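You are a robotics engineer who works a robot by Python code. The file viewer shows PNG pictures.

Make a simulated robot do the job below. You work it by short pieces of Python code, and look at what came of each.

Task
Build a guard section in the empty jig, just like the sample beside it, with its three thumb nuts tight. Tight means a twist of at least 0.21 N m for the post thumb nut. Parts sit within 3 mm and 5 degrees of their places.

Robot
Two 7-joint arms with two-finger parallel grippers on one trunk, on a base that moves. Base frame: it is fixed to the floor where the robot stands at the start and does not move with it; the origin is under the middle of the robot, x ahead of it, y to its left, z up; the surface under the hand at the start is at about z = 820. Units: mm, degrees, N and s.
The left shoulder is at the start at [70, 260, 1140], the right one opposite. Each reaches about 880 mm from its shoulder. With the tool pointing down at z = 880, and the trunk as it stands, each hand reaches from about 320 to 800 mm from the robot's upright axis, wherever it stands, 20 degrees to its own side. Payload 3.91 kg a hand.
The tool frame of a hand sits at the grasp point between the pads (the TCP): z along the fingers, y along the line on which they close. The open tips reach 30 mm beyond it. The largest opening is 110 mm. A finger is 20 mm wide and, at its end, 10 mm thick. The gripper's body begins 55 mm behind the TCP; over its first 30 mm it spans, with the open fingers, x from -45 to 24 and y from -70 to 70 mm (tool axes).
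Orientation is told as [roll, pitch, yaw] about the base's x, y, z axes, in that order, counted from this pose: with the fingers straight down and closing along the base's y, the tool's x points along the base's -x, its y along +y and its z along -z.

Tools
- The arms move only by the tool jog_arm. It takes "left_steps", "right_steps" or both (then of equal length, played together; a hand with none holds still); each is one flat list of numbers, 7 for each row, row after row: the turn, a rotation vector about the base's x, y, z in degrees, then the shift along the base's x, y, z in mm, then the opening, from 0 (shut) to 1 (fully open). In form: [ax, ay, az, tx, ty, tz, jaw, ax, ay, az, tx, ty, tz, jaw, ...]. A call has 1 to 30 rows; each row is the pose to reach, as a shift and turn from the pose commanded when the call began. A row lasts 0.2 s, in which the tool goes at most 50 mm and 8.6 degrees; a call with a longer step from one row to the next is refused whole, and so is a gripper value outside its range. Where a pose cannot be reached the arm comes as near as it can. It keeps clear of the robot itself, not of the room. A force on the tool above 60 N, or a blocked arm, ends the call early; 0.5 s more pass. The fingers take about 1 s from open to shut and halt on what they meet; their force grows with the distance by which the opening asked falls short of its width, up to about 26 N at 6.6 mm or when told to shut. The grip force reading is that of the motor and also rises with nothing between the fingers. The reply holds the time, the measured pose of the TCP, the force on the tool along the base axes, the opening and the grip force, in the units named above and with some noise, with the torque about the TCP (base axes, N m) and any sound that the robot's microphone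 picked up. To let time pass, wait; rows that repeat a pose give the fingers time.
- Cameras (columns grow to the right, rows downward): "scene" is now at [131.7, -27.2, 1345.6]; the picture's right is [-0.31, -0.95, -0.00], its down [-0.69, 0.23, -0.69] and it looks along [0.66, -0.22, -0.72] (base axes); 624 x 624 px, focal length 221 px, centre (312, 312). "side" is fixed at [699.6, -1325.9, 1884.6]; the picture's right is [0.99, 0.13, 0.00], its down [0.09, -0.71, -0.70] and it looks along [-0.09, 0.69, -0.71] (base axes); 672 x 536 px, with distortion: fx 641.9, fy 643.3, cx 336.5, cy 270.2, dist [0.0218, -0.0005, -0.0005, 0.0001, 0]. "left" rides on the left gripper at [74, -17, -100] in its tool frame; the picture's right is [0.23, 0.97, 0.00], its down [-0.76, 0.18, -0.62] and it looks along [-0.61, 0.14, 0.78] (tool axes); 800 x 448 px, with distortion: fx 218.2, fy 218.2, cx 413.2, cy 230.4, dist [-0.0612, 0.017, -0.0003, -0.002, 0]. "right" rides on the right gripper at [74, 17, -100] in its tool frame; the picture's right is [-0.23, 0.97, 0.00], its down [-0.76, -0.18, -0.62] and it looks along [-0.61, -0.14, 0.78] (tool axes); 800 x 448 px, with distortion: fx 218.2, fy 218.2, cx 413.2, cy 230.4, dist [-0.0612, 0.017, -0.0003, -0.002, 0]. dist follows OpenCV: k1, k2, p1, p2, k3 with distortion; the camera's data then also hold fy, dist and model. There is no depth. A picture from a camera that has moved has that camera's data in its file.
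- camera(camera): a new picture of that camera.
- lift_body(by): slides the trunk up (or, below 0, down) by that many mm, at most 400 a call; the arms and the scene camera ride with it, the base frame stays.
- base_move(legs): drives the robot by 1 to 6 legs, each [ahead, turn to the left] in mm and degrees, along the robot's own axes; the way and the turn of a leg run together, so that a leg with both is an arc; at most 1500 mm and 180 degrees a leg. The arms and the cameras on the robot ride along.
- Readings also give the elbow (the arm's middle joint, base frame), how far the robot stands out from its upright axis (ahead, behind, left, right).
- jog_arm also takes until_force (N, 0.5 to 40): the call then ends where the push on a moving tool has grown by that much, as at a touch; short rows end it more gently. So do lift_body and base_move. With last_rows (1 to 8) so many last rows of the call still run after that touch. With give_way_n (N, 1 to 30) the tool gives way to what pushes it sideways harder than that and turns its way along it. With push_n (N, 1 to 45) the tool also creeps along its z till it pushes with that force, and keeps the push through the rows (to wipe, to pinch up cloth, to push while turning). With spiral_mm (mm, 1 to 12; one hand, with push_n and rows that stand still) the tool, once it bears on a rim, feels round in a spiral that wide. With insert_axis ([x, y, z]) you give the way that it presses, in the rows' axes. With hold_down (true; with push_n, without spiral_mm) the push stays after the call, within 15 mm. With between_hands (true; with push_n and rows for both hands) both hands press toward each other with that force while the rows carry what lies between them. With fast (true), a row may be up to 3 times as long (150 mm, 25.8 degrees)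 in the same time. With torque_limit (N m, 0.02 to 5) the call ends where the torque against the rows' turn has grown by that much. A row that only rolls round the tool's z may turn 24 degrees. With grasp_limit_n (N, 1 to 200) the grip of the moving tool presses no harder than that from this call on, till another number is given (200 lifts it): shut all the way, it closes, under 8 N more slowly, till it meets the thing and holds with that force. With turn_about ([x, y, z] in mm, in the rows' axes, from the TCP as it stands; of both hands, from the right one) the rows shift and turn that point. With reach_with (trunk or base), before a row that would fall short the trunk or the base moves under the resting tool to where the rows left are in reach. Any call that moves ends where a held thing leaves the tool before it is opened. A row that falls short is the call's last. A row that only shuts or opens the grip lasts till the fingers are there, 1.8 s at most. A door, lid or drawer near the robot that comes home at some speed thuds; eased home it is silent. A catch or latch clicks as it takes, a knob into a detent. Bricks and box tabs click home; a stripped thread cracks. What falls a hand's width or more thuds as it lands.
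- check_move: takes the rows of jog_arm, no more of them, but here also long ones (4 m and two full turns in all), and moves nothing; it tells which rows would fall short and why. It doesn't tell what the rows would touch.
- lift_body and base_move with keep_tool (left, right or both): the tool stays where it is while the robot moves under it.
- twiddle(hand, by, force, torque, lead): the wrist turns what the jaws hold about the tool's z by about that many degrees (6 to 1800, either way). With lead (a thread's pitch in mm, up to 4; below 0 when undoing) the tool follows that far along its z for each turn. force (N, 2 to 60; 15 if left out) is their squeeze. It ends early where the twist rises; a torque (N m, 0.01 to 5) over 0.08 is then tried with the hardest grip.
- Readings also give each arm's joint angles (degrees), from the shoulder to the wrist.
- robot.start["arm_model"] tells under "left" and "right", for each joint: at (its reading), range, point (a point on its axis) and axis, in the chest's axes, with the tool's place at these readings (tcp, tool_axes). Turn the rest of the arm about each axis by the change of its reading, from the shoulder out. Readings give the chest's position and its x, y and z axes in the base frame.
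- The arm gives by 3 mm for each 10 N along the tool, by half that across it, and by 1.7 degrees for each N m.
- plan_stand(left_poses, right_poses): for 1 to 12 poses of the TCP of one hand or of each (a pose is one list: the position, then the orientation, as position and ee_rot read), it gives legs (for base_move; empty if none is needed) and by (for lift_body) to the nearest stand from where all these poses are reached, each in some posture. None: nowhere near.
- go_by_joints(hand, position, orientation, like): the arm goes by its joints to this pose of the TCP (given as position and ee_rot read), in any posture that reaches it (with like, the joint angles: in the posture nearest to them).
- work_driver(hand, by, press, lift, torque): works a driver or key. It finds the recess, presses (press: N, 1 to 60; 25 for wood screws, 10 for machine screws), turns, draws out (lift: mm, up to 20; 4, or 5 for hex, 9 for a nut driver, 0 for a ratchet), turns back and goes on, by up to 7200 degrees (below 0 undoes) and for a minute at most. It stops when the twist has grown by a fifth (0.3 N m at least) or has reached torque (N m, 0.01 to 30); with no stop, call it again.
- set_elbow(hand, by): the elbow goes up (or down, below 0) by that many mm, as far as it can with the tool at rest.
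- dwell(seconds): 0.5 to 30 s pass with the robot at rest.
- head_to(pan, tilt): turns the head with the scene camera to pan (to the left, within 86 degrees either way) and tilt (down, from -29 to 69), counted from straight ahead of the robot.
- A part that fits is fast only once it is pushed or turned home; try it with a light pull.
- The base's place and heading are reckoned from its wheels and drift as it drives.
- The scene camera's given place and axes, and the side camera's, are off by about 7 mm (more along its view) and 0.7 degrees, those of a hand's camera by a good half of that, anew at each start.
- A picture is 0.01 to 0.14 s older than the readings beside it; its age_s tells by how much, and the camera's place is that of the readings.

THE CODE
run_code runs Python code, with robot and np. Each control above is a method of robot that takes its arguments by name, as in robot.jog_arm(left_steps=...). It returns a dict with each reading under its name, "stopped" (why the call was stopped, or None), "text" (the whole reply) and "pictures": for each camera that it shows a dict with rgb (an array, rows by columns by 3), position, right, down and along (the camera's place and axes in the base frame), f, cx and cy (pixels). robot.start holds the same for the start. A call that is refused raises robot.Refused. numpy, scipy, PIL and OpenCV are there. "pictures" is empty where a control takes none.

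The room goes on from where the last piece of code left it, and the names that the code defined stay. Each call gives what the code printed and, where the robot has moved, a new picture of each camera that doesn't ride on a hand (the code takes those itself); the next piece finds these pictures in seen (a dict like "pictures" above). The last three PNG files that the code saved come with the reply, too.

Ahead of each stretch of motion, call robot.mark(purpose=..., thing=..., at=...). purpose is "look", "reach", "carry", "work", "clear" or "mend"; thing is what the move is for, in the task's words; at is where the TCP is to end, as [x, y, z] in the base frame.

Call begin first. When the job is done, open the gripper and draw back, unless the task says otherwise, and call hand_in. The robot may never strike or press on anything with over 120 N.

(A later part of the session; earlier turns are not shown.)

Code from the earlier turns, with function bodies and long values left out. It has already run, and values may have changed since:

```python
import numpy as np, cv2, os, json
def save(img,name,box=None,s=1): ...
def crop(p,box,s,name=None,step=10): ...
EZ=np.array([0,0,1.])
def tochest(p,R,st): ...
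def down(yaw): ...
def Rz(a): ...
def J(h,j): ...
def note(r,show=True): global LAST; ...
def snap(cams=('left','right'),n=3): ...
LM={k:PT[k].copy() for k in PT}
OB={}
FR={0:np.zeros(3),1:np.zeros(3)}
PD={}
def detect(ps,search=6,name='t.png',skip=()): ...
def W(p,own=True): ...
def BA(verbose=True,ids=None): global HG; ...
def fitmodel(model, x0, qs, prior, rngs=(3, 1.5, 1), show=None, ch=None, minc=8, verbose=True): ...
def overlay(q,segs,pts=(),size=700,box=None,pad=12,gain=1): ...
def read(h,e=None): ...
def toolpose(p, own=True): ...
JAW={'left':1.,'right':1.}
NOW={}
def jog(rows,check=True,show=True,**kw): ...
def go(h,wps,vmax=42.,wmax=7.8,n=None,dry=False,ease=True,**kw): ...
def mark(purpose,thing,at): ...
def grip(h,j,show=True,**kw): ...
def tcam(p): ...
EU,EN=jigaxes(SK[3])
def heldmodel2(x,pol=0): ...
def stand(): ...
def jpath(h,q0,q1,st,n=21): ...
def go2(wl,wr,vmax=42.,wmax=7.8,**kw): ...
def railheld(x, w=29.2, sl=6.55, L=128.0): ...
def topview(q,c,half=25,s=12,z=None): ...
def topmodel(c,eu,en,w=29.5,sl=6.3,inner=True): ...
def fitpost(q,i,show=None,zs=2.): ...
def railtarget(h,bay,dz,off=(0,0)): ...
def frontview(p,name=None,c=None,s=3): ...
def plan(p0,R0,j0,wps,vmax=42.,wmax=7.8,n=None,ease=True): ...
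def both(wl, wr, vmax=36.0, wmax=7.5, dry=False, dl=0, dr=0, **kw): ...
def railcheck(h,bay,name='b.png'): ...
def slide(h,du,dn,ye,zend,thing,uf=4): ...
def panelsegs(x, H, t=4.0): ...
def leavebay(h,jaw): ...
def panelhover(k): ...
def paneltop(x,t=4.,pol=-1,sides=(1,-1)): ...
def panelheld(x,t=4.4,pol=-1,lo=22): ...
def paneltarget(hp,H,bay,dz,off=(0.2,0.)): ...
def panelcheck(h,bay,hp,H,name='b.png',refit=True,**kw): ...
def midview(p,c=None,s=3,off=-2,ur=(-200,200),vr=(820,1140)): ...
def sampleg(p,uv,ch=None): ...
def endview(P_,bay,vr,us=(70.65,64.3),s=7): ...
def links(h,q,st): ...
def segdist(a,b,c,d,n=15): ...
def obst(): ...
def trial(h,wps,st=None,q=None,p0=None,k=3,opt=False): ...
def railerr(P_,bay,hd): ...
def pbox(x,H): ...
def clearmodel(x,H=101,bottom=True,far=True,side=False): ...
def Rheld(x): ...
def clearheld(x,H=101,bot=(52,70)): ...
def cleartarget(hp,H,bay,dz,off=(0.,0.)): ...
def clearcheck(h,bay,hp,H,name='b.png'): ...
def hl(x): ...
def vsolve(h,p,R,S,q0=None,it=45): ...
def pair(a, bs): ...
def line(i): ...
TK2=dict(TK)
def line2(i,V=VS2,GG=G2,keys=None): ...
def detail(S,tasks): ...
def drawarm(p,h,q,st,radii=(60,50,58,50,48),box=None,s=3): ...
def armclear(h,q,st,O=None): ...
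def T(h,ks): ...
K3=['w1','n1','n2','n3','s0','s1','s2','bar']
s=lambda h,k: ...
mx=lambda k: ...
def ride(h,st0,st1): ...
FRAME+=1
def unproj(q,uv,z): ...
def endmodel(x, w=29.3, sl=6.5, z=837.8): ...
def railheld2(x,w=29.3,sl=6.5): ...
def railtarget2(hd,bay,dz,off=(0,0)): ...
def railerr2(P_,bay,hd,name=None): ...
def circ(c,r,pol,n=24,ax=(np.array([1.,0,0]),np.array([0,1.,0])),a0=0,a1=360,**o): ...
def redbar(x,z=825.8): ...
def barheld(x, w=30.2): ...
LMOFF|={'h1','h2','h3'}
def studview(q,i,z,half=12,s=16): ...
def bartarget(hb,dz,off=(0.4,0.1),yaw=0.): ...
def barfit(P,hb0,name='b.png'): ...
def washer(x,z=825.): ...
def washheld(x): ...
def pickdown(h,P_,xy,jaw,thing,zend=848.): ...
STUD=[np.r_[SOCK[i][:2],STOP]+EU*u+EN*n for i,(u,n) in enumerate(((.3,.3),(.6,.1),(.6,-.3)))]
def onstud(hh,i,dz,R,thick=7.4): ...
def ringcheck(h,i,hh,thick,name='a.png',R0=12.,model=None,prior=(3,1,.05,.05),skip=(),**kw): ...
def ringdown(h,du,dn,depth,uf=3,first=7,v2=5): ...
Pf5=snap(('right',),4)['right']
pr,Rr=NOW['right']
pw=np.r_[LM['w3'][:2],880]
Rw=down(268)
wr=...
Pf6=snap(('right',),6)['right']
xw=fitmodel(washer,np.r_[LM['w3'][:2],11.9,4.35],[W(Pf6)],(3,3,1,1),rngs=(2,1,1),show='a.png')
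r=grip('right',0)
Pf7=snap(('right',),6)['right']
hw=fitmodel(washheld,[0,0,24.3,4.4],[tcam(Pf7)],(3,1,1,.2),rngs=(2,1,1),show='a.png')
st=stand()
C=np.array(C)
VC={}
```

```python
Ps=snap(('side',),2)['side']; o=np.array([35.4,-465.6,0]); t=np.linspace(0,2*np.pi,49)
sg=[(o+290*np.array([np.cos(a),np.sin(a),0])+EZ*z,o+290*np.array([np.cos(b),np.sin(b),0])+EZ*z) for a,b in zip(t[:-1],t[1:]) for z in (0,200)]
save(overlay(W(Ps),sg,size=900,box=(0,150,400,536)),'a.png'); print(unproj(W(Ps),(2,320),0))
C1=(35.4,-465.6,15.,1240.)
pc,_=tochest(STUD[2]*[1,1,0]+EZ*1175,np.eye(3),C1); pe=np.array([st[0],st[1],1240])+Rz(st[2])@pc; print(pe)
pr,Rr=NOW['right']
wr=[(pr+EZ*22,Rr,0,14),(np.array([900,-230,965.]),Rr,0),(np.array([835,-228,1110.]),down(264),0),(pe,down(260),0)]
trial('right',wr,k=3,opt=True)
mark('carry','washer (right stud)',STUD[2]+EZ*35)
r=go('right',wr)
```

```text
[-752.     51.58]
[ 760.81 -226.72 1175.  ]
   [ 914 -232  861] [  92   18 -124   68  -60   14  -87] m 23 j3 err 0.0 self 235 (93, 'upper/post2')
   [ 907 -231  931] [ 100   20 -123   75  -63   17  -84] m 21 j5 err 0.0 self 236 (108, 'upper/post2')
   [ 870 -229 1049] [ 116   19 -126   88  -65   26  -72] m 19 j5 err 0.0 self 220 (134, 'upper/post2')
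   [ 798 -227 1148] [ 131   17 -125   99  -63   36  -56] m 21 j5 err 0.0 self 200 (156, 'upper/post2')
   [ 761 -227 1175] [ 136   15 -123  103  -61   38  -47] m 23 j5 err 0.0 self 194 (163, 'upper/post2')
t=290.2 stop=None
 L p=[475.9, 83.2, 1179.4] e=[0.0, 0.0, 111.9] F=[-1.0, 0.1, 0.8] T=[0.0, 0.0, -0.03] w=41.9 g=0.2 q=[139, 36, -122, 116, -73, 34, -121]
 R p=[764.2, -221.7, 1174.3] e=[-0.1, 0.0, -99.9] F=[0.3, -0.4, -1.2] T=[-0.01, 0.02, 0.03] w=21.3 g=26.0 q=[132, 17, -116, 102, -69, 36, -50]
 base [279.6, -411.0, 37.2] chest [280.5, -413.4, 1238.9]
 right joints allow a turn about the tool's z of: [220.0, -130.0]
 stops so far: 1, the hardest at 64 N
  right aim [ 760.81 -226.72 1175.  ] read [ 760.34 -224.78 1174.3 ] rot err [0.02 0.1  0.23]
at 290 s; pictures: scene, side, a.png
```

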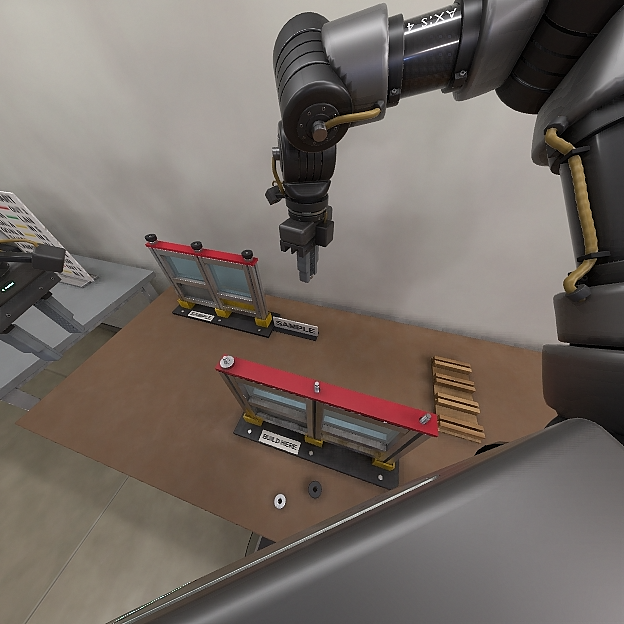

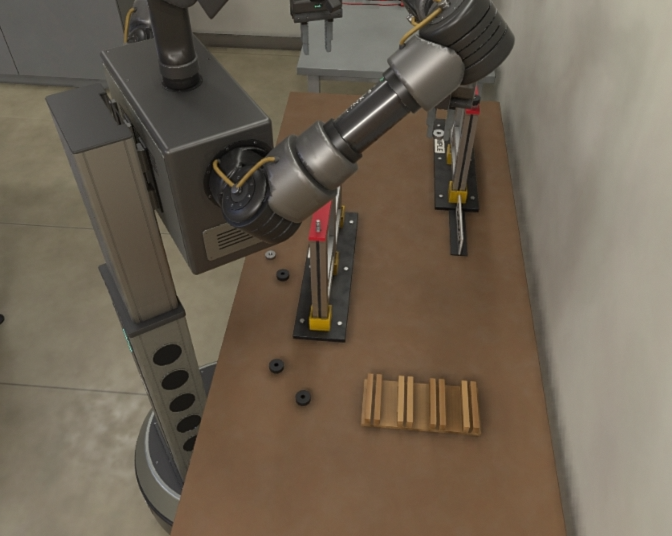

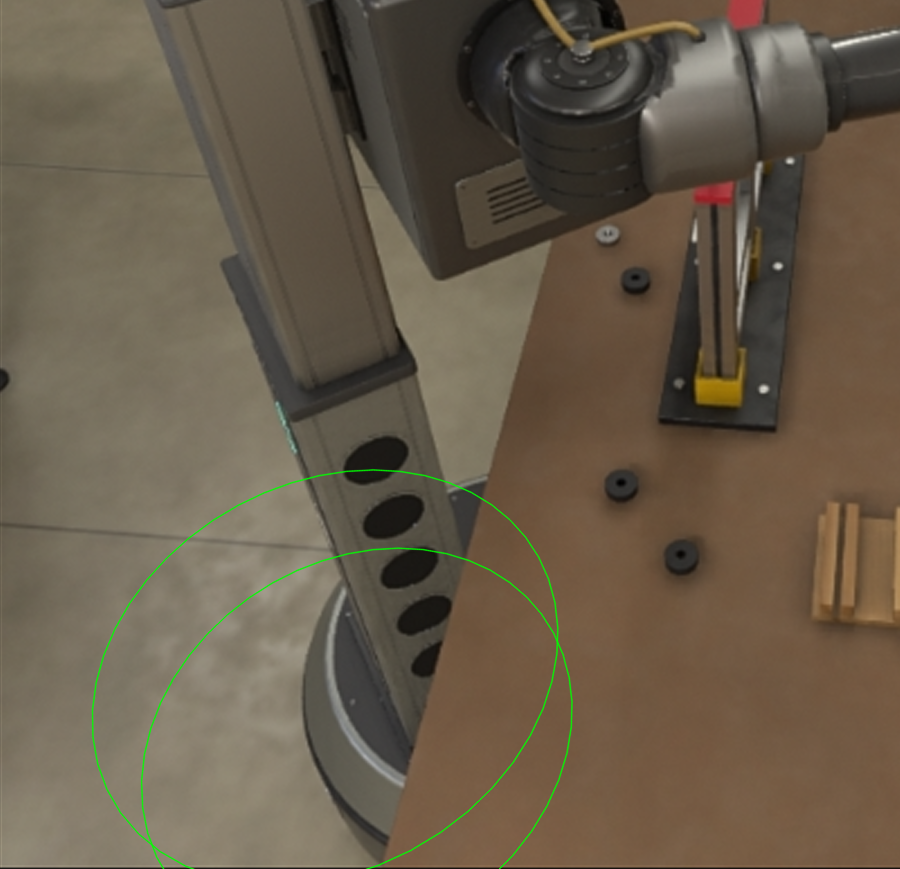

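```python
r=robot.base_move(legs=[[0,-30],[-246,7.5]])
FRAME+=1; FR[FRAME]=FR[FRAME-1].copy(); note(r); print(stand())
Pg0=snap(('left','right','scene'),5)
detect(list(Pg0.values()),search=9,name='t.png'); BA(0)
print({c:(list(OB[p['id']]),PD.get(p['id'])) for c,p in Pg0.items()}, FR[FRAME], stand())
for h in ('left','right'): NOW[h]=toolpose(Pg0[h]); print(h,NOW[h][0],read(h)[0])
save(np.vstack([Pg0['left']['rgb'],Pg0['right']['rgb']]),'a.png')
```

```text
t=293.9 stop=None
 L p=[404.2, -75.7, 1180.2] e=[-0.2, -0.1, 89.6] F=[0.1, -0.6, -0.4] T=[-0.02, 0.0, 0.01] w=41.9 g=0.1 q=[139, 36, -122, 116, -73, 34, -121]
 R p=[556.6, -469.4, 1177.1] e=[-0.2, 0.1, -122.2] F=[-0.5, -0.3, -0.2] T=[-0.05, 0.0, -0.01] w=21.3 g=26.3 q=[132, 17, -116, 102, -69, 36, -50]
 base [34.9, -465.8, 15.3] chest [36.5, -462.2, 1238.4]
 stops so far: 1, the hardest at 64 N
(np.float64(33.17102106929755), np.float64(-466.895040831523), np.float64(15.202950526996787), np.float64(1238.4))
{'left': (['j1n', 's1', 's2', 's3'], array([ 0.02,  0.03, -0.05,  0.2 ,  0.08, -0.28])), 'right': (['j3f', 'n3', 'w1'], array([ 0.02,  0.02,  0.04,  0.17, -0.3 ,  0.46])), 'scene': (['j1n', 'j2n', 'j3n', 'n1', 'n2', 'n3', 's1', 's2', 'w1'], array([-0.01, -0.  ,  0.03, -0.3 ,  0.02,  0.11]))} [-2.69 -4.82  0.01] (np.float64(33.83430326922216), np.float64(-467.1076413791364), np.float64(15.085199869694959), np.float64(1238.4))
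left [ 400.96  -80.4  1180.63] [ 401.47  -80.55 1180.2 ]
right [ 554.74 -473.96 1176.35] [ 553.94 -474.22 1177.1 ]
at 294 s; pictures: scene, side, t.png, a.png
```

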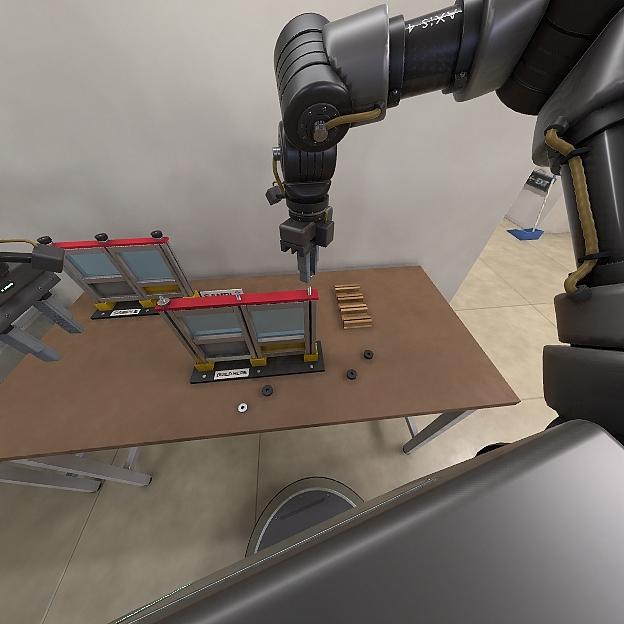

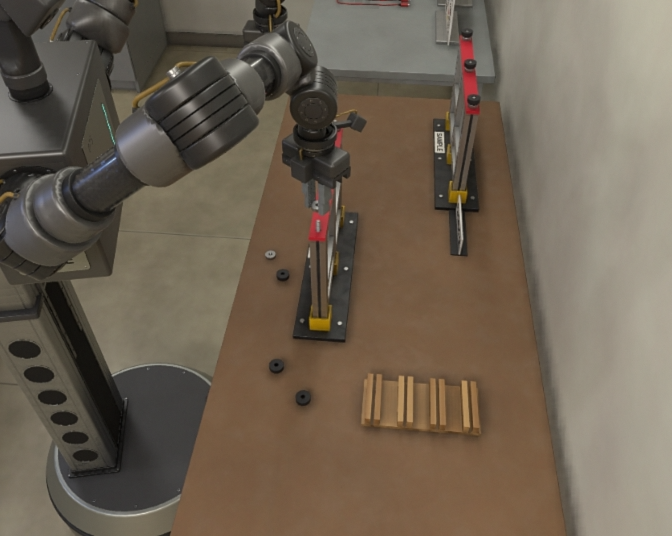

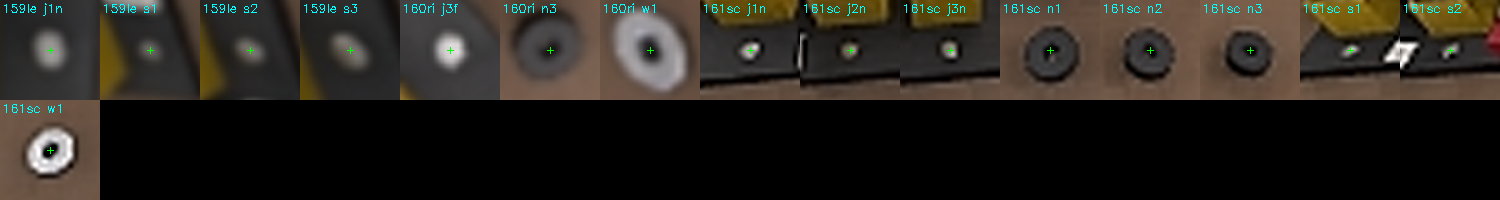

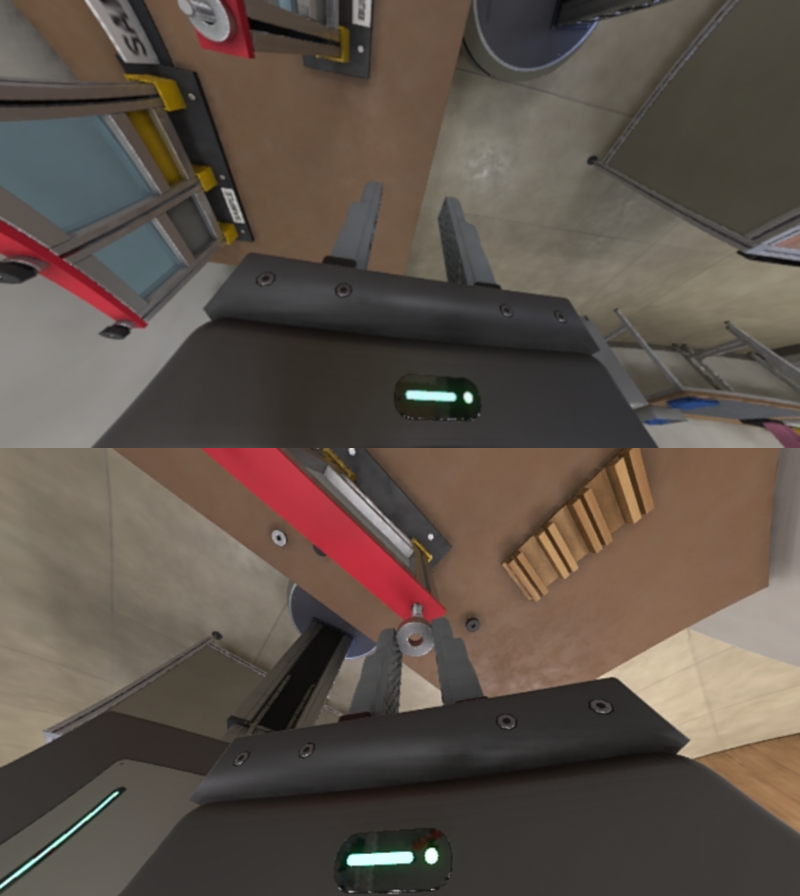

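```python
Pg1,h2,d=ringcheck('right',2,hw,7.0,name='c.png'); hw=h2
pr,Rr=NOW['right']; Rw=down(np.degrees(np.arctan2(-Rr[0,1],Rr[1,1]))); b=onstud(hw,2,3,Rw,7.0)
pw=np.r_[LM['w1'][:2],880]; Rl=down(92)
wl=[(np.array([400,-200,1080.]),Rl,.38),(pw+EZ*60,Rl,.38),(pw,Rl,.38,16)]
trial('left',wl+[(pw-EZ*31,Rl,.38,10)],k=3,opt=True)
mark('carry','washer (right stud)',b-EZ*24)
r=both(wl,[(b,Rw,0,8)])
Pg2,h2,d=ringcheck('right',2,hw,7.0)
```

```text
['j3f', 'n3', 'w1'] [ 0.03  0.01  0.03  0.12 -0.31  0.43]
fit [ 1.13 -0.14 24.95  4.49] sd [0.07 0.07 0.05 0.04]
ring foot against the stud tip: EU -1.44 EN -0.48 above 28.41
   [ 401  -98 1170] [ 141   33 -125  119  -67   34 -116] m 17 j5 err 0.0 self 238 (164, 'fl/post0')
   [ 400 -190 1092] [ 130   23 -120  126  -58   22  -94] m 18 j4 err 0.0 self 217 (110, 'fl/post0')
   [ 405 -264  997] [ 116   10 -120  124  -56    8  -84] m 20 j4 err 0.0 self 200 (92, 'fl/post1')
   [ 407 -282  930] [ 105    7 -121  119  -57    0  -85] m 25 j4 err 0.0 self 206 (75, 'wr/post1')
   [ 407 -282  884] [  98    6 -122  115  -59   -5  -88] m 25 j3 err 0.0 self 211 (70, 'wr/post1')
   [ 407 -282  855] [  93    7 -122  112  -59   -8  -91] m 25 j5 err 0.0 self 212 (64, 'wr/post1')
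   [ 407 -282  849] [  92    7 -122  111  -59   -9  -91] m 25 j5 err 0.0 self 212 (62, 'wr/post1')
{'left': 15, 'right': 4}
t=297.3 stop=None
 L p=[411.8, -277.0, 879.2] e=[0.0, 0.1, 91.9] F=[-1.0, 0.4, -1.0] T=[-0.02, -0.02, 0.02] w=41.9 g=0.0 q=[98, 6, -124, 114, -57, -5, -88]
 R p=[559.4, -470.3, 1149.9] e=[-0.3, 0.0, -122.2] F=[0.5, 0.0, 0.2] T=[-0.03, -0.01, 0.02] w=21.3 g=25.8 q=[129, 18, -116, 104, -68, 33, -49]
 base [35.0, -465.8, 15.3] chest [37.3, -460.8, 1239.0]
 left joints allow a turn about the tool's z of: [90.0, -260.0]
 right joints allow a turn about the tool's z of: [220.0, -130.0]
 stops so far: 1, the hardest at 64 N
  left aim [ 407.12 -281.78  880.  ] read [ 409.18 -281.94  879.2 ] rot err [-0.1 -0.  -0.1]
  right aim [ 555.28 -475.3  1150.95] read [ 556.79 -475.24 1149.9 ] rot err [ 0.16  0.25 -0.01]
['j3f', 'n3', 'w1'] [ 0.02 -0.07  0.05 -0.05  0.04 -0.3 ]
fit [ 1.15 -0.17 24.94  4.44] sd [0.07 0.07 0.05 0.05]
ring foot against the stud tip: EU -0.35 EN 1.55 above 1.83
at 297 s; pictures: scene, side, c.png, a.png
```

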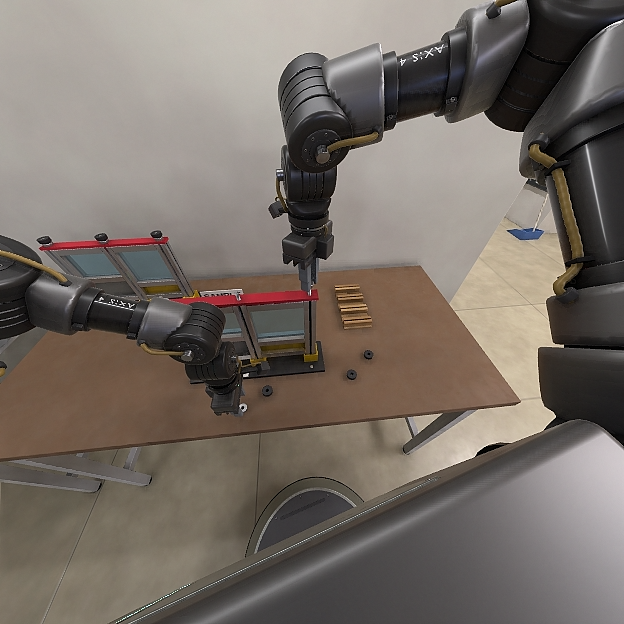

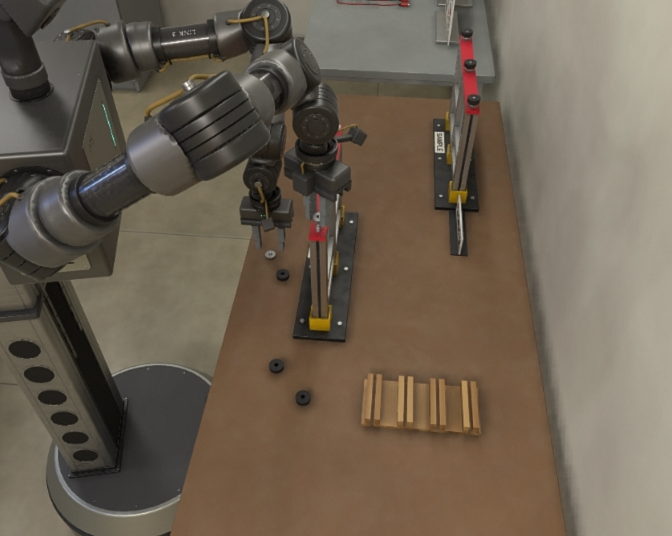

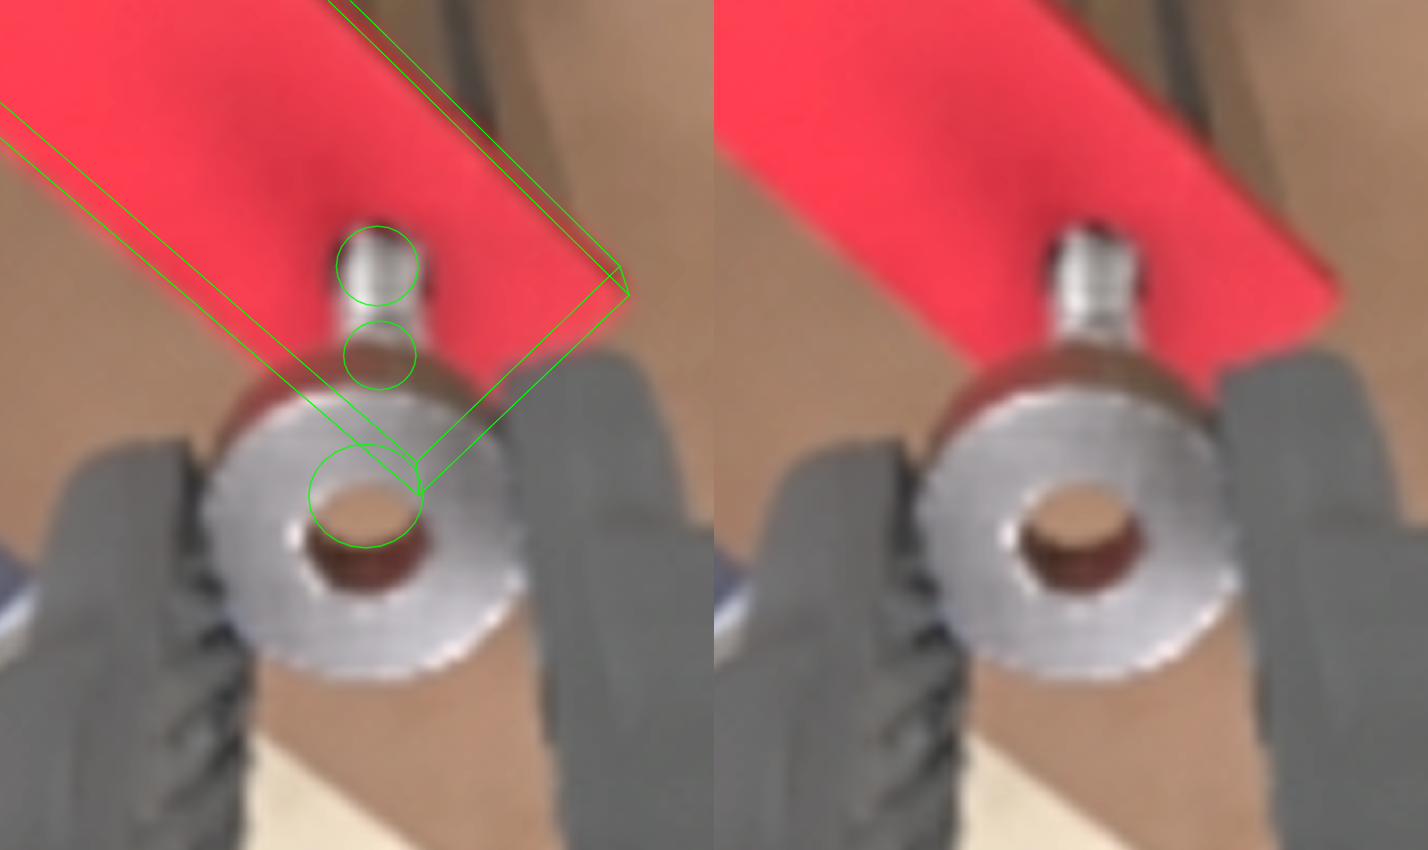

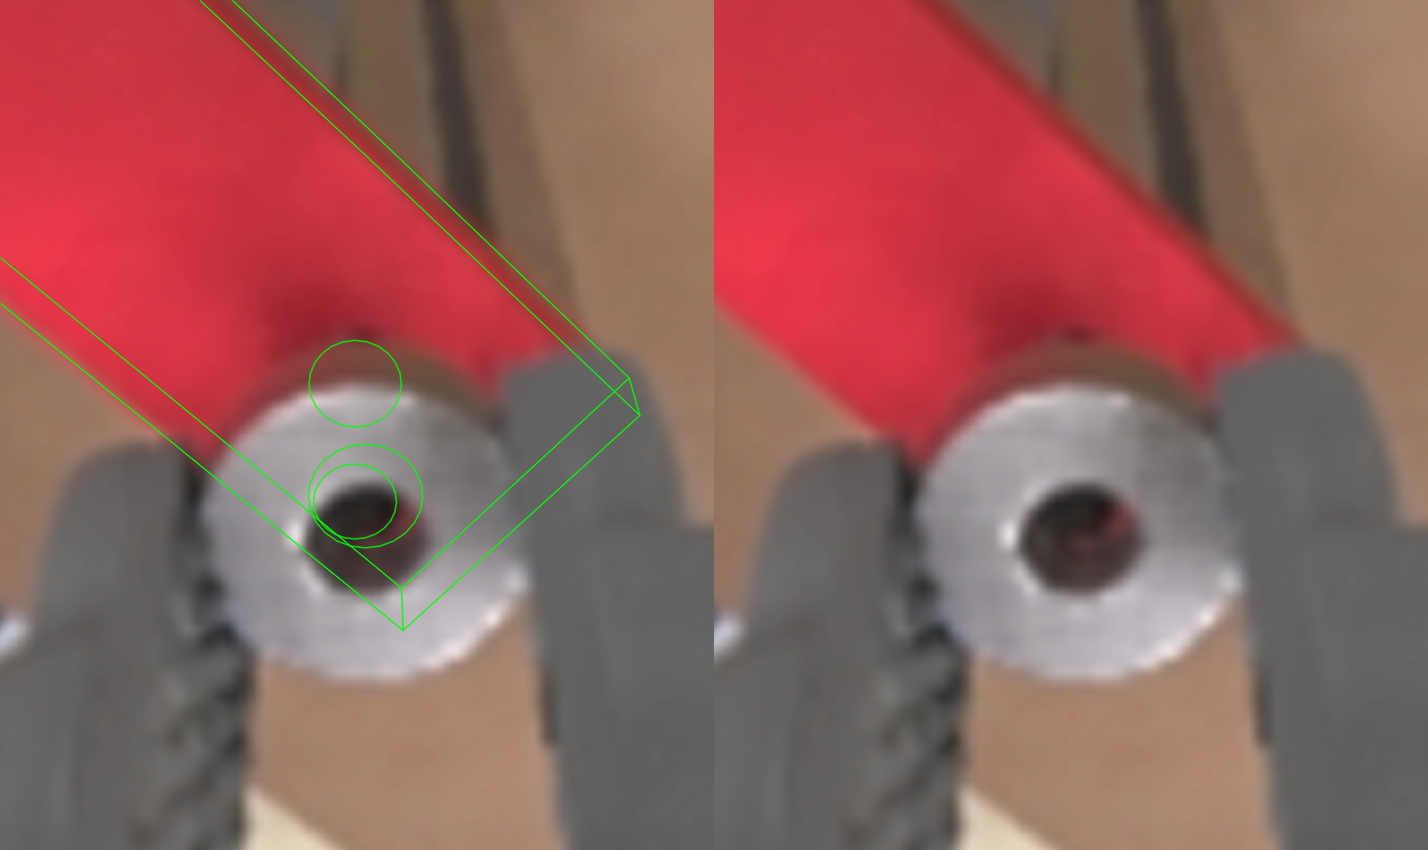

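```python
def ringdown(h,du,dn,depth,uf=3,first=7,v2=5,drop=.4):
    p,R=NOW[h]; p1=p-EU*du-EN*dn
    rows=plan(p1-EZ*drop,R,JAW[h],[(p1-EZ*first,R,JAW[h],2),(p1-EZ*(depth-4),R,JAW[h],v2),(p1-EZ*depth,R,JAW[h],2)],5.,7.8)
    s=p1-EZ*drop-p; rows[:,3:6]+=s; rows=np.vstack([np.r_[0,0,0,s,JAW[h]],rows])
    return jog({h:rows},until_force=uf)
r=ringdown('right',-.3,1.1,25)
Pg3=snap(('right','left'),5); save(crop(Pg3['right'],(340,130,490,260),7,step=0),'a.png')
detect(list(Pg3.values()),search=5,name=None); BA(0); print({c:(list(OB[p['id']]),PD.get(p['id'])) for c,p in Pg3.items()})
xw=fitmodel(washer,np.r_[LM['w1'][:2],11.9,4.35],[W(Pg3['left'])],(3,3,1,1),rngs=(2,1,1),show='b.png'); print(toolpose(Pg3['left'])[0])
save(np.clip(crop(Pg3['left'],(300,0,520,220),5,step=0)*1.8,0,255).astype(np.uint8),'c.png')
```

```text
t=299.6 stop=None
 L p=[411.3, -276.9, 879.5] e=[0.0, 0.1, 91.9] F=[-0.1, 0.5, -1.0] T=[0.02, 0.03, 0.0] w=41.9 g=0.1 q=[98, 6, -124, 114, -57, -5, -88]
 R p=[557.1, -471.3, 1126.3] e=[-0.2, 0.1, -122.2] F=[0.6, -0.2, 1.4] T=[-0.04, -0.07, 0.0] w=21.3 g=25.7 q=[126, 18, -116, 106, -67, 30, -47]
 base [35.0, -465.8, 15.3] chest [37.0, -460.8, 1239.0]
 right joints allow a turn about the tool's z of: [220.0, -130.0]
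 stops so far: 1, the hardest at 64 N
  right aim [ 555.85 -475.38 1124.77] read [ 554.45 -476.19 1126.3 ] rot err [-0.03 -0.08 -0.05]
{'right': (['j3f', 'n3'], array([-0.01, -0.01, -0.01, -0.07,  0.06,  0.03])), 'left': (['j2n', 'n1', 'w1'], array([-0.  ,  0.  ,  0.02, -0.06, -0.24,  0.48]))}
fit [ 406.73 -281.32   12.09    4.15] sd [0.07 0.08 0.07 0.08]
[ 407.77 -281.32  878.52]
at 300 s; pictures: scene, side, a.png, b.png, c.png
```

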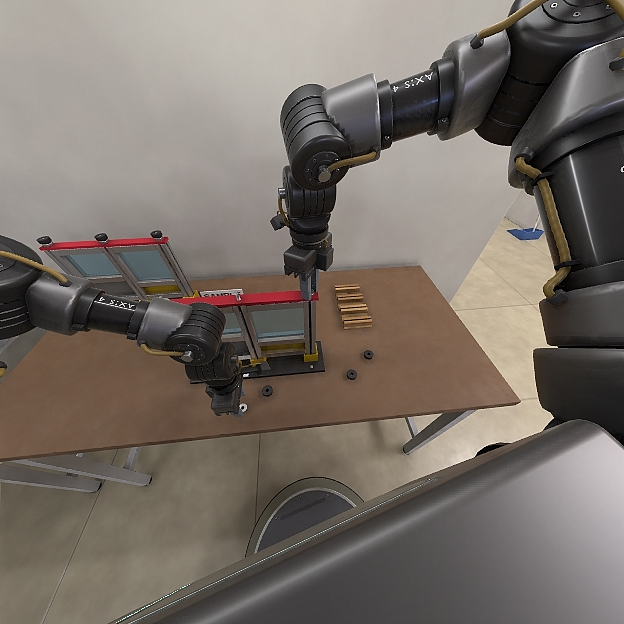

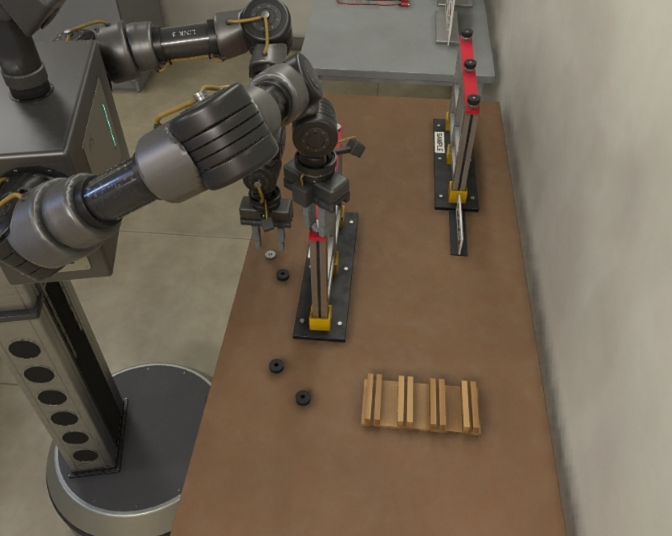

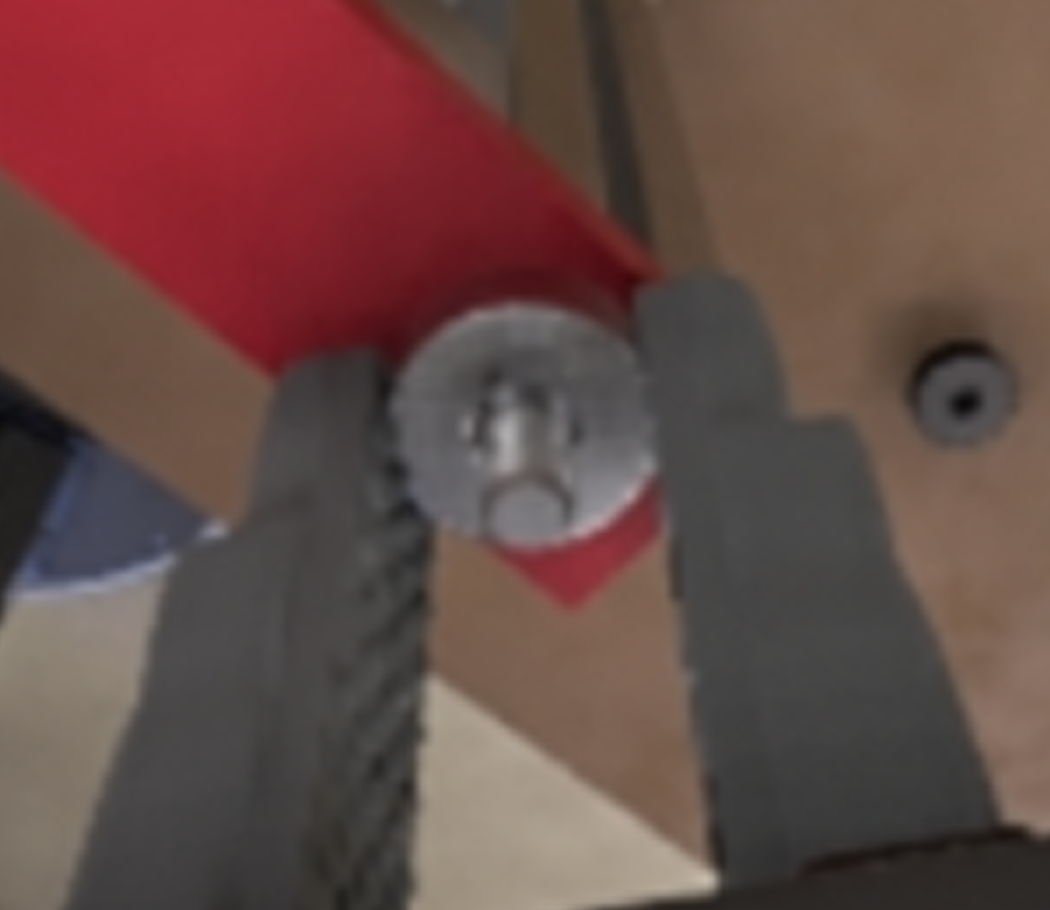

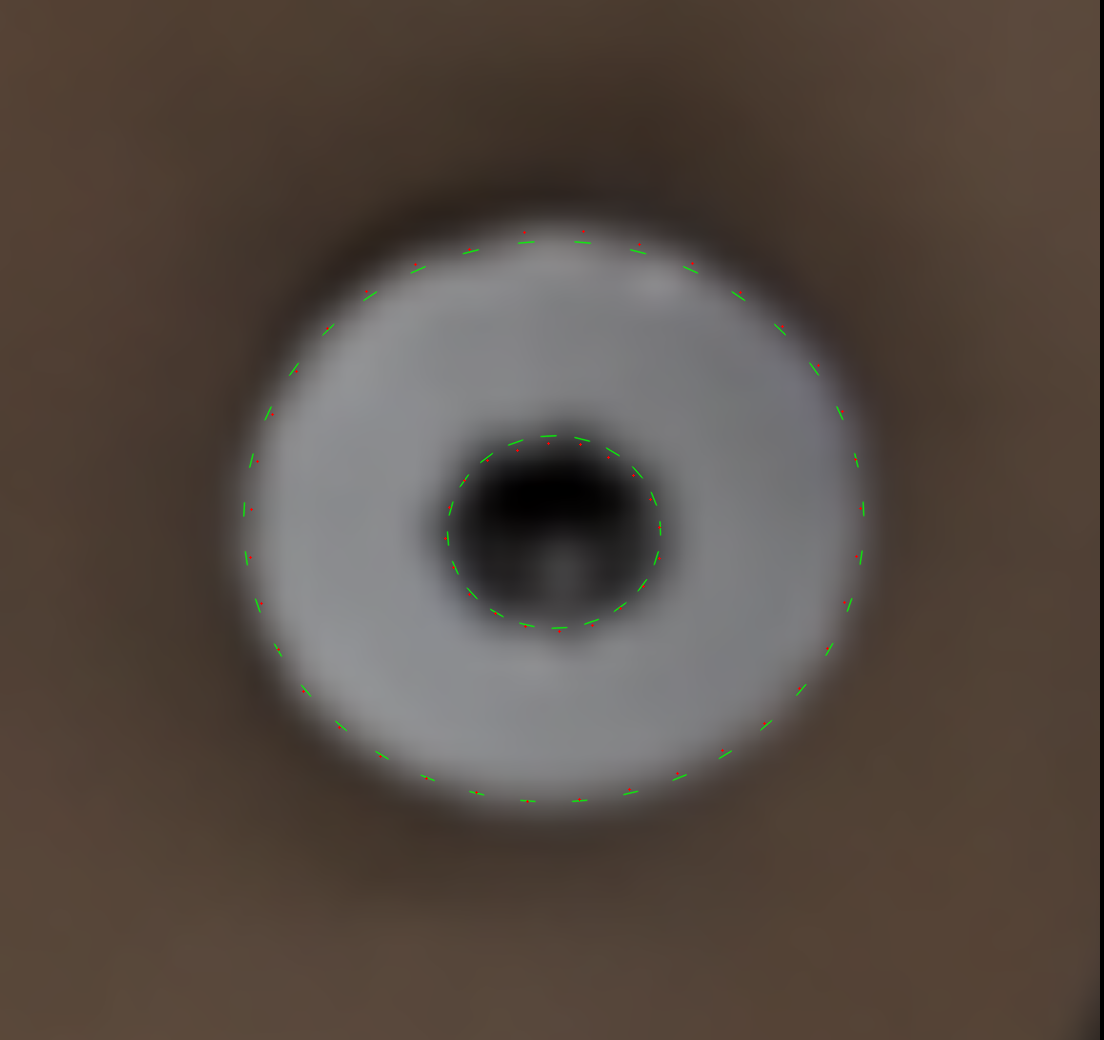

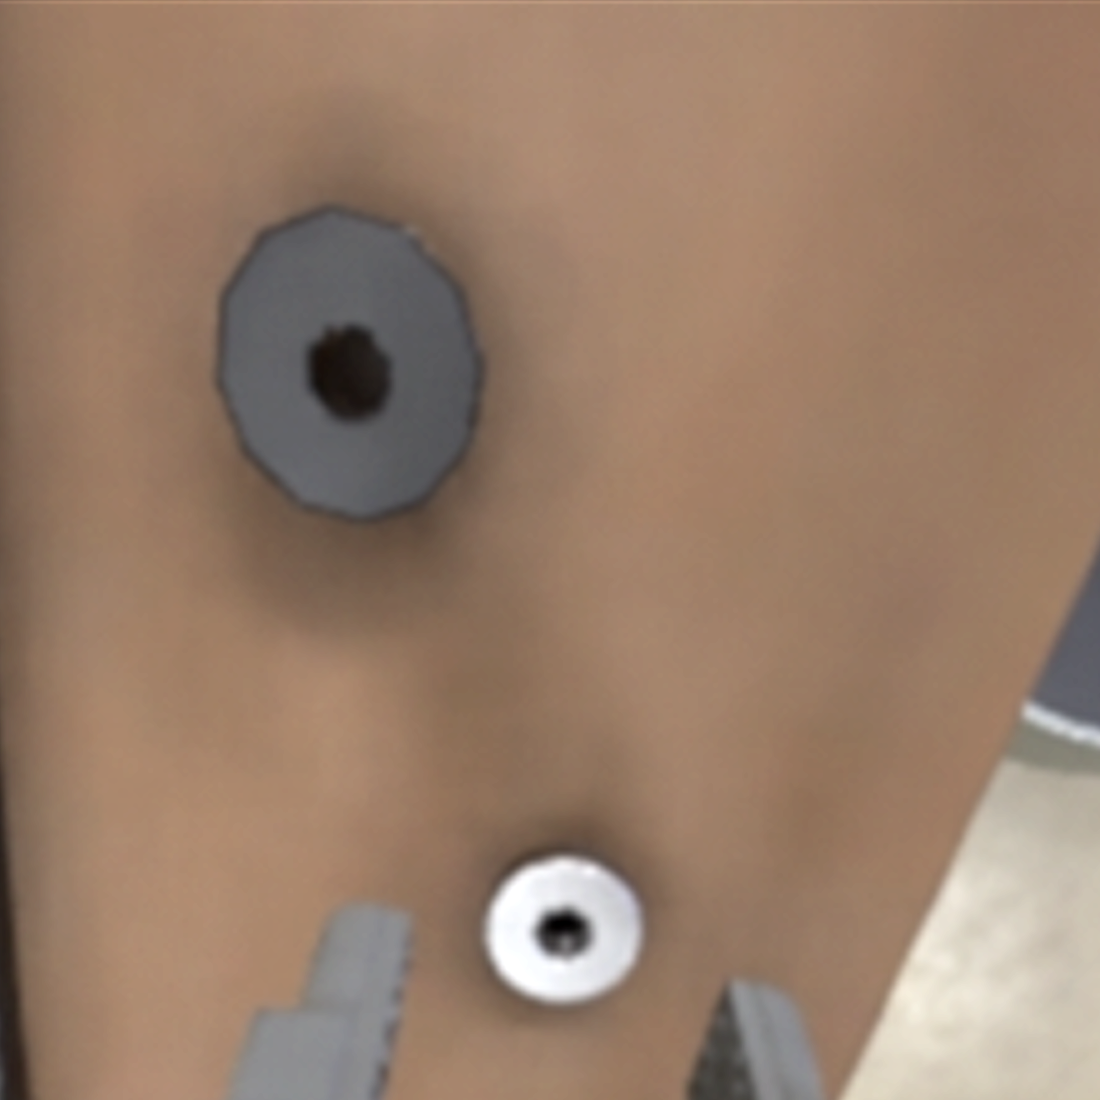

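```python
mark('clear','washer (right stud)',NOW['right'][0]+EZ*35)
r=grip('right',.36,show=False)
NOW['left']=p,R=toolpose(Pg3['left']); pg=np.r_[xw[:2],848.]; Rv=down(92); pr,Rr=NOW['right']
mark('reach','washer',pg)
rl=plan(p,R,.38,[(pg+EZ*5,Rv,.38,5),(pg,Rv,.38,1.6)],5.,7.8); rr=plan(pr,Rr,.36,[(pr+EZ*4.3*len(rl),Rr,.36,5)],5.,7.8,n=len(rl)); print(len(rl),len(rr))
r=jog({'left':rl,'right':rr},until_force=2.5)
r=grip('left',0); LMOFF.add('w1')
Pg4=snap(('left',),6)['left']
hwl=fitmodel(washheld,[0,0,24.5,4.3],[tcam(Pg4)],(3,1,1,.2),rngs=(2,1,1),show='a.png')
```

```text
9 9
t=302.7 stop=stopped in row 9 (left hand): the force on the tool changed by as much as was asked; the commanded pose now lies on the row's line, as far along as the tool got
 L p=[412.5, -277.1, 850.1] e=[0.0, 0.0, 91.9] F=[-0.8, 0.0, 0.1] T=[0.03, -0.04, 0.01] w=41.7 g=0.0 q=[94, 5, -126, 111, -55, -8, -91]
 R p=[557.7, -471.1, 1161.4] e=[-0.2, 0.1, -122.2] F=[0.2, 0.0, -0.7] T=[-0.01, -0.03, 0.02] w=39.4 g=0.0 q=[130, 18, -115, 104, -69, 34, -49]
 base [35.0, -465.8, 15.3] chest [37.7, -461.8, 1243.0]
 left joints allow a turn about the tool's z of: [80.0, -270.0]
 right joints allow a turn about the tool's z of: [220.0, -130.0]
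 stops so far: 1, the hardest at 64 N
 stopped in row 9 (left hand): the force on the tool changed by as much as was asked; the commanded pose now lies on the row's line, as far along as the tool got
  left aim [ 406.73 -281.32  848.  ] read [ 409.9  -281.88  850.1 ] rot err [ 0.    0.   -0.13]
  right aim [ 553.72 -475.24 1165.7 ] read [ 555.02 -475.94 1161.4 ] rot err [0.05 0.08 0.  ]
t=303.7 stop=None
 L p=[409.9, -276.8, 851.5] e=[-0.1, 0.0, 91.9] F=[-0.6, 0.7, 0.7] T=[0.0, -0.04, -0.01] w=23.1 g=26.0 q=[94, 5, -126, 111, -55, -8, -91]
 R p=[557.7, -471.0, 1161.5] e=[-0.2, 0.1, -122.2] F=[-0.7, 0.3, -0.5] T=[0.0, -0.01, -0.01] w=39.4 g=0.0 q=[130, 18, -115, 104, -69, 34, -49]
 base [35.0, -465.8, 15.3] chest [37.7, -461.8, 1243.0]
 left_mean force: [-0.12, 0.13, 0.78]
 right_mean force: [0.37, 0.06, -0.15]
 left joints allow a turn about the tool's z of: [80.0, -270.0]
 stops so far: 1, the hardest at 64 N
  left aim [ 409.9  -281.88  850.1 ] read [ 407.3  -281.57  851.5 ] rot err [ 0.  -0.1 -0. ]
fit [ 2.02 -0.4  22.19  4.2 ] sd [0.37 0.12 0.61 0.08]
at 304 s; pictures: scene, side, a.png
```

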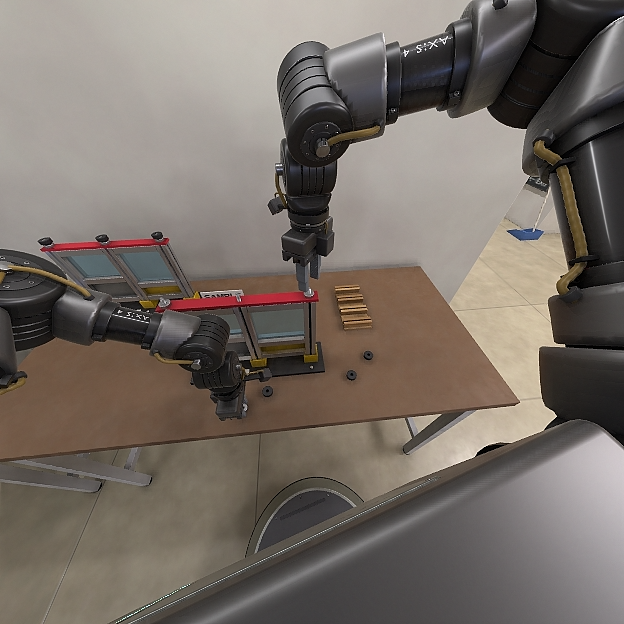

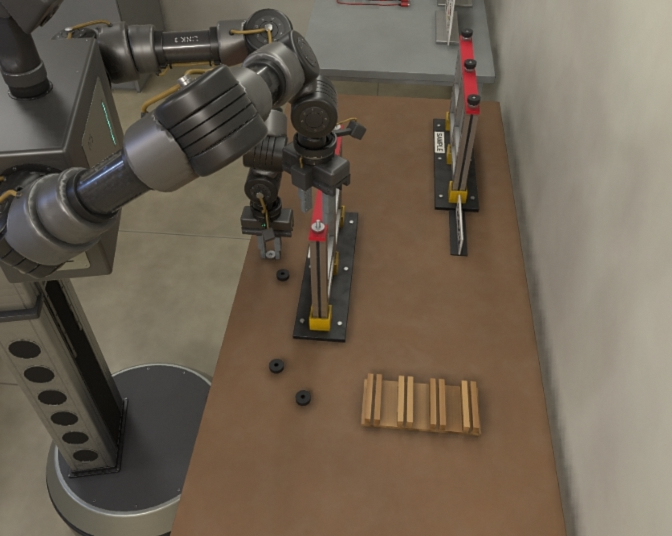

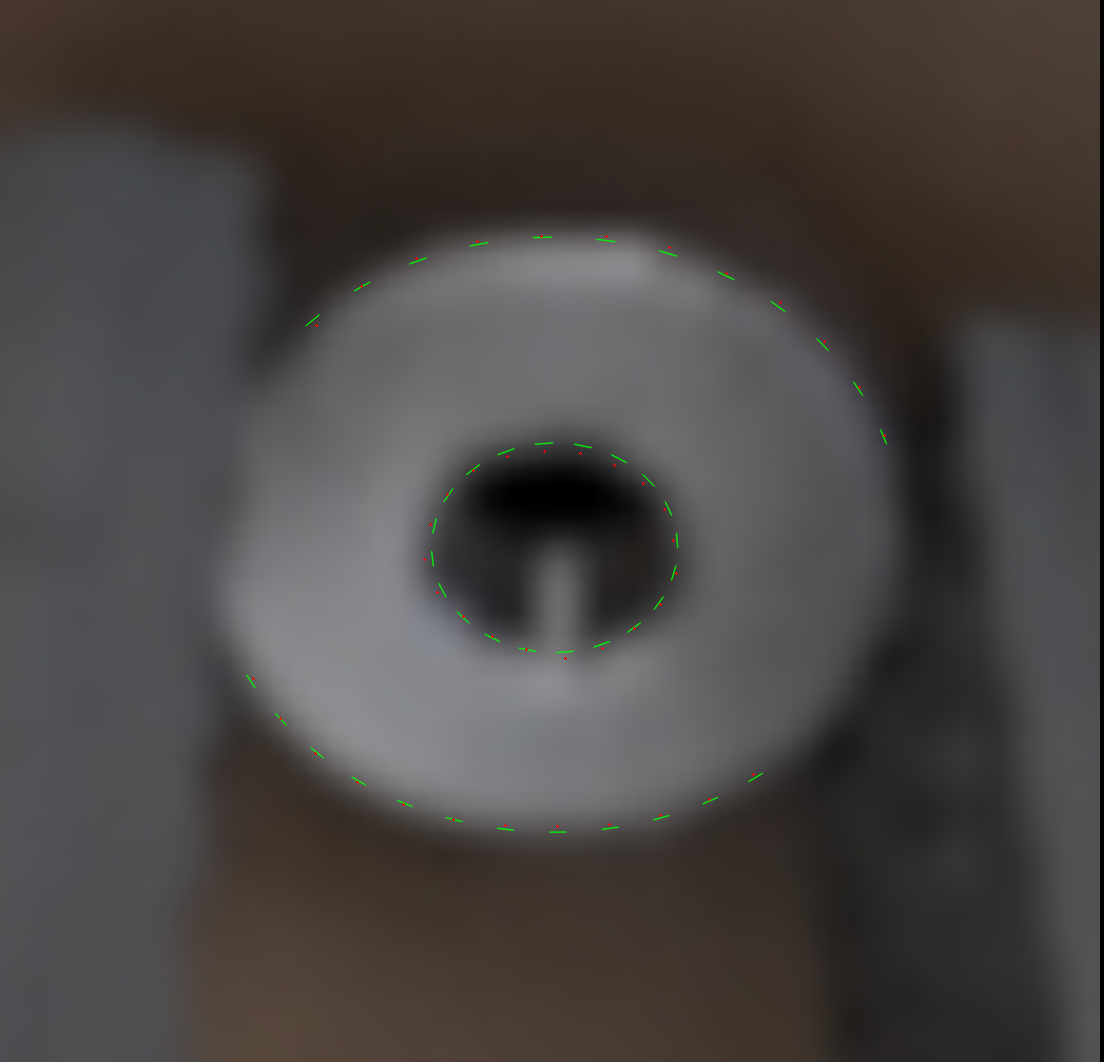

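```python
def washheld2(x):
    c=np.array(x[:3]); return circ(c,11.9,-1,14,a0=125,a1=235)+circ(c,x[3],1,24)
hwl=fitmodel(washheld2,[0.5,-.2,24.7,4.3],[tcam(Pg4)],(3,1,.02,.3),rngs=(2,1,1))
NOW['left']=pl,Rl=read('left'); Rl1=down(92); b=onstud(hwl,1,3.5,Rl1,7.0)
wl=[(pl+EZ*20,Rl,0,14),(np.array([412,-283,990.]),Rl1,0),(np.array([440,-290,1130.]),Rl1,0),(np.array([500,-305,1180.]),Rl1,0),(b+EZ*20-EN*3,Rl1,0,20),(b,Rl1,0,8)]
pr,Rr=NOW['right']; pn=np.r_[LM['n2'][:2],885]; Rn=down(150)
wr=[(np.array([545,-505,1178.]),down(226),.38),(np.array([495,-590,1110.]),down(185),.44),(pn+EZ*100,down(156),.44),(pn+EZ*45,Rn,.44),(pn,Rn,.44,16)]
trial('left',wl,k=4,opt=True); trial('right',wr+[(pn-EZ*35,Rn,.44,10)],k=3,opt=True)
mark('carry','washer (middle stud)',b-EZ*24)
r=both(wl,wr)
Pg5,h2,d=ringcheck('left',1,hwl,7.0,model=washheld2,prior=(3,1,.02,.3))
```

```text
fit [ 0.26 -0.08 24.7   4.28] sd [0.07 0.07 0.02 0.06]
   [ 407 -282  863] [  94    6 -123  113  -58   -8  -90] m 24 j3 err 0.0 self 211 (66, 'wr/post1')
   [ 411 -283  981] [ 111    8 -118  121  -59    6  -84] m 23 j4 err 0.0 self 201 (81, 'fl/post1')
   [ 447 -292 1142] [ 132    8 -115  112  -57   32  -89] m 27 j5 err 0.0 self 178 (111, 'fl/post1')
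   [ 533 -312 1177] [ 133   -3 -122   87  -58   45 -103] m 20 j2 err 0.0 self 154 (111, 'fl/post1')
   [ 550 -314 1151] [ 129   -4 -122   83  -59   42 -106] m 19 j2 err 0.0 self 154 (85, 'fl/post1')
   [ 550 -314 1151] [ 129   -4 -122   83  -59   42 -106] m 19 j2 err 0.0 self 154 (85, 'fl/post1')
   [ 552 -485 1169] [ 134   18 -120  106  -64   36  -44] m 20 j5 err 0.0 self 201 (103, 'fl/post2')
   [ 527 -542 1167] [ 138   26 -123  117  -62   34  -19] m 22 j5 err 0.0 self 219 (117, 'fl/post2')
   [ 498 -588 1121] [ 135   33 -123  130  -62   25    7] m 14 j4 err 0.0 self 219 (111, 'fl/post2')
   [ 486 -593 1045] [ 124   33 -124  134  -61   11   33] m 10 j4 err 0.0 self 219 (82, 'fl/post2')
   [ 484 -593  946] [ 107   33 -125  131  -62   -4   47] m 13 j4 err 0.0 self 219 (71, 'wr/post2')
   [ 484 -593  897] [  99   33 -124  127  -62  -11   44] m 17 j4 err 0.0 self 229 (64, 'wr/post2')
   [ 484 -593  865] [  93   33 -123  123  -61  -14   41] m 21 j4 err 0.0 self 232 (58, 'wr/post2')
   [ 484 -593  850] [  91   33 -123  122  -61  -16   39] m 22 j4 err 0.0 self 233 (55, 'wr/post2')
{'left': 18, 'right': 18}
t=307.8 stop=None
 L p=[554.0, -310.1, 1150.8] e=[-0.1, 0.1, 92.4] F=[-1.0, 0.5, 0.5] T=[-0.01, 0.01, 0.01] w=23.1 g=25.8 q=[126, -4, -118, 81, -66, 40, -108]
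 R p=[486.4, -588.2, 885.7] e=[0.2, -0.1, 150.3] F=[1.2, -0.5, -0.8] T=[0.02, -0.03, 0.02] w=48.2 g=0.1 q=[98, 32, -125, 125, -61, -11, 43]
 base [35.0, -465.8, 15.3] chest [37.7, -461.9, 1242.8]
 left joints allow a turn about the tool's z of: [80.0, -280.0]
 right joints allow a turn about the tool's z of: [130.0, -210.0]
 stops so far: 1, the hardest at 64 N
  left aim [ 549.8  -314.01 1151.2 ] read [ 551.39 -314.94 1150.8 ] rot err [-0.1  -0.1   0.37]
  right aim [ 483.9  -593.31  885.  ] read [ 483.66 -593.01  885.7 ] rot err [-0.12  0.19  0.27]
['j1f', 'j2f', 'n1', 's3'] [-0.05  0.06  0.04  0.38  0.27  0.18]
fit [ 0.37 -0.14 24.7   4.4 ] sd [0.07 0.07 0.02 0.06]
ring foot against the stud tip: EU 0.28 EN 0.16 above 2.49
at 308 s; pictures: scene, side, a.png
```

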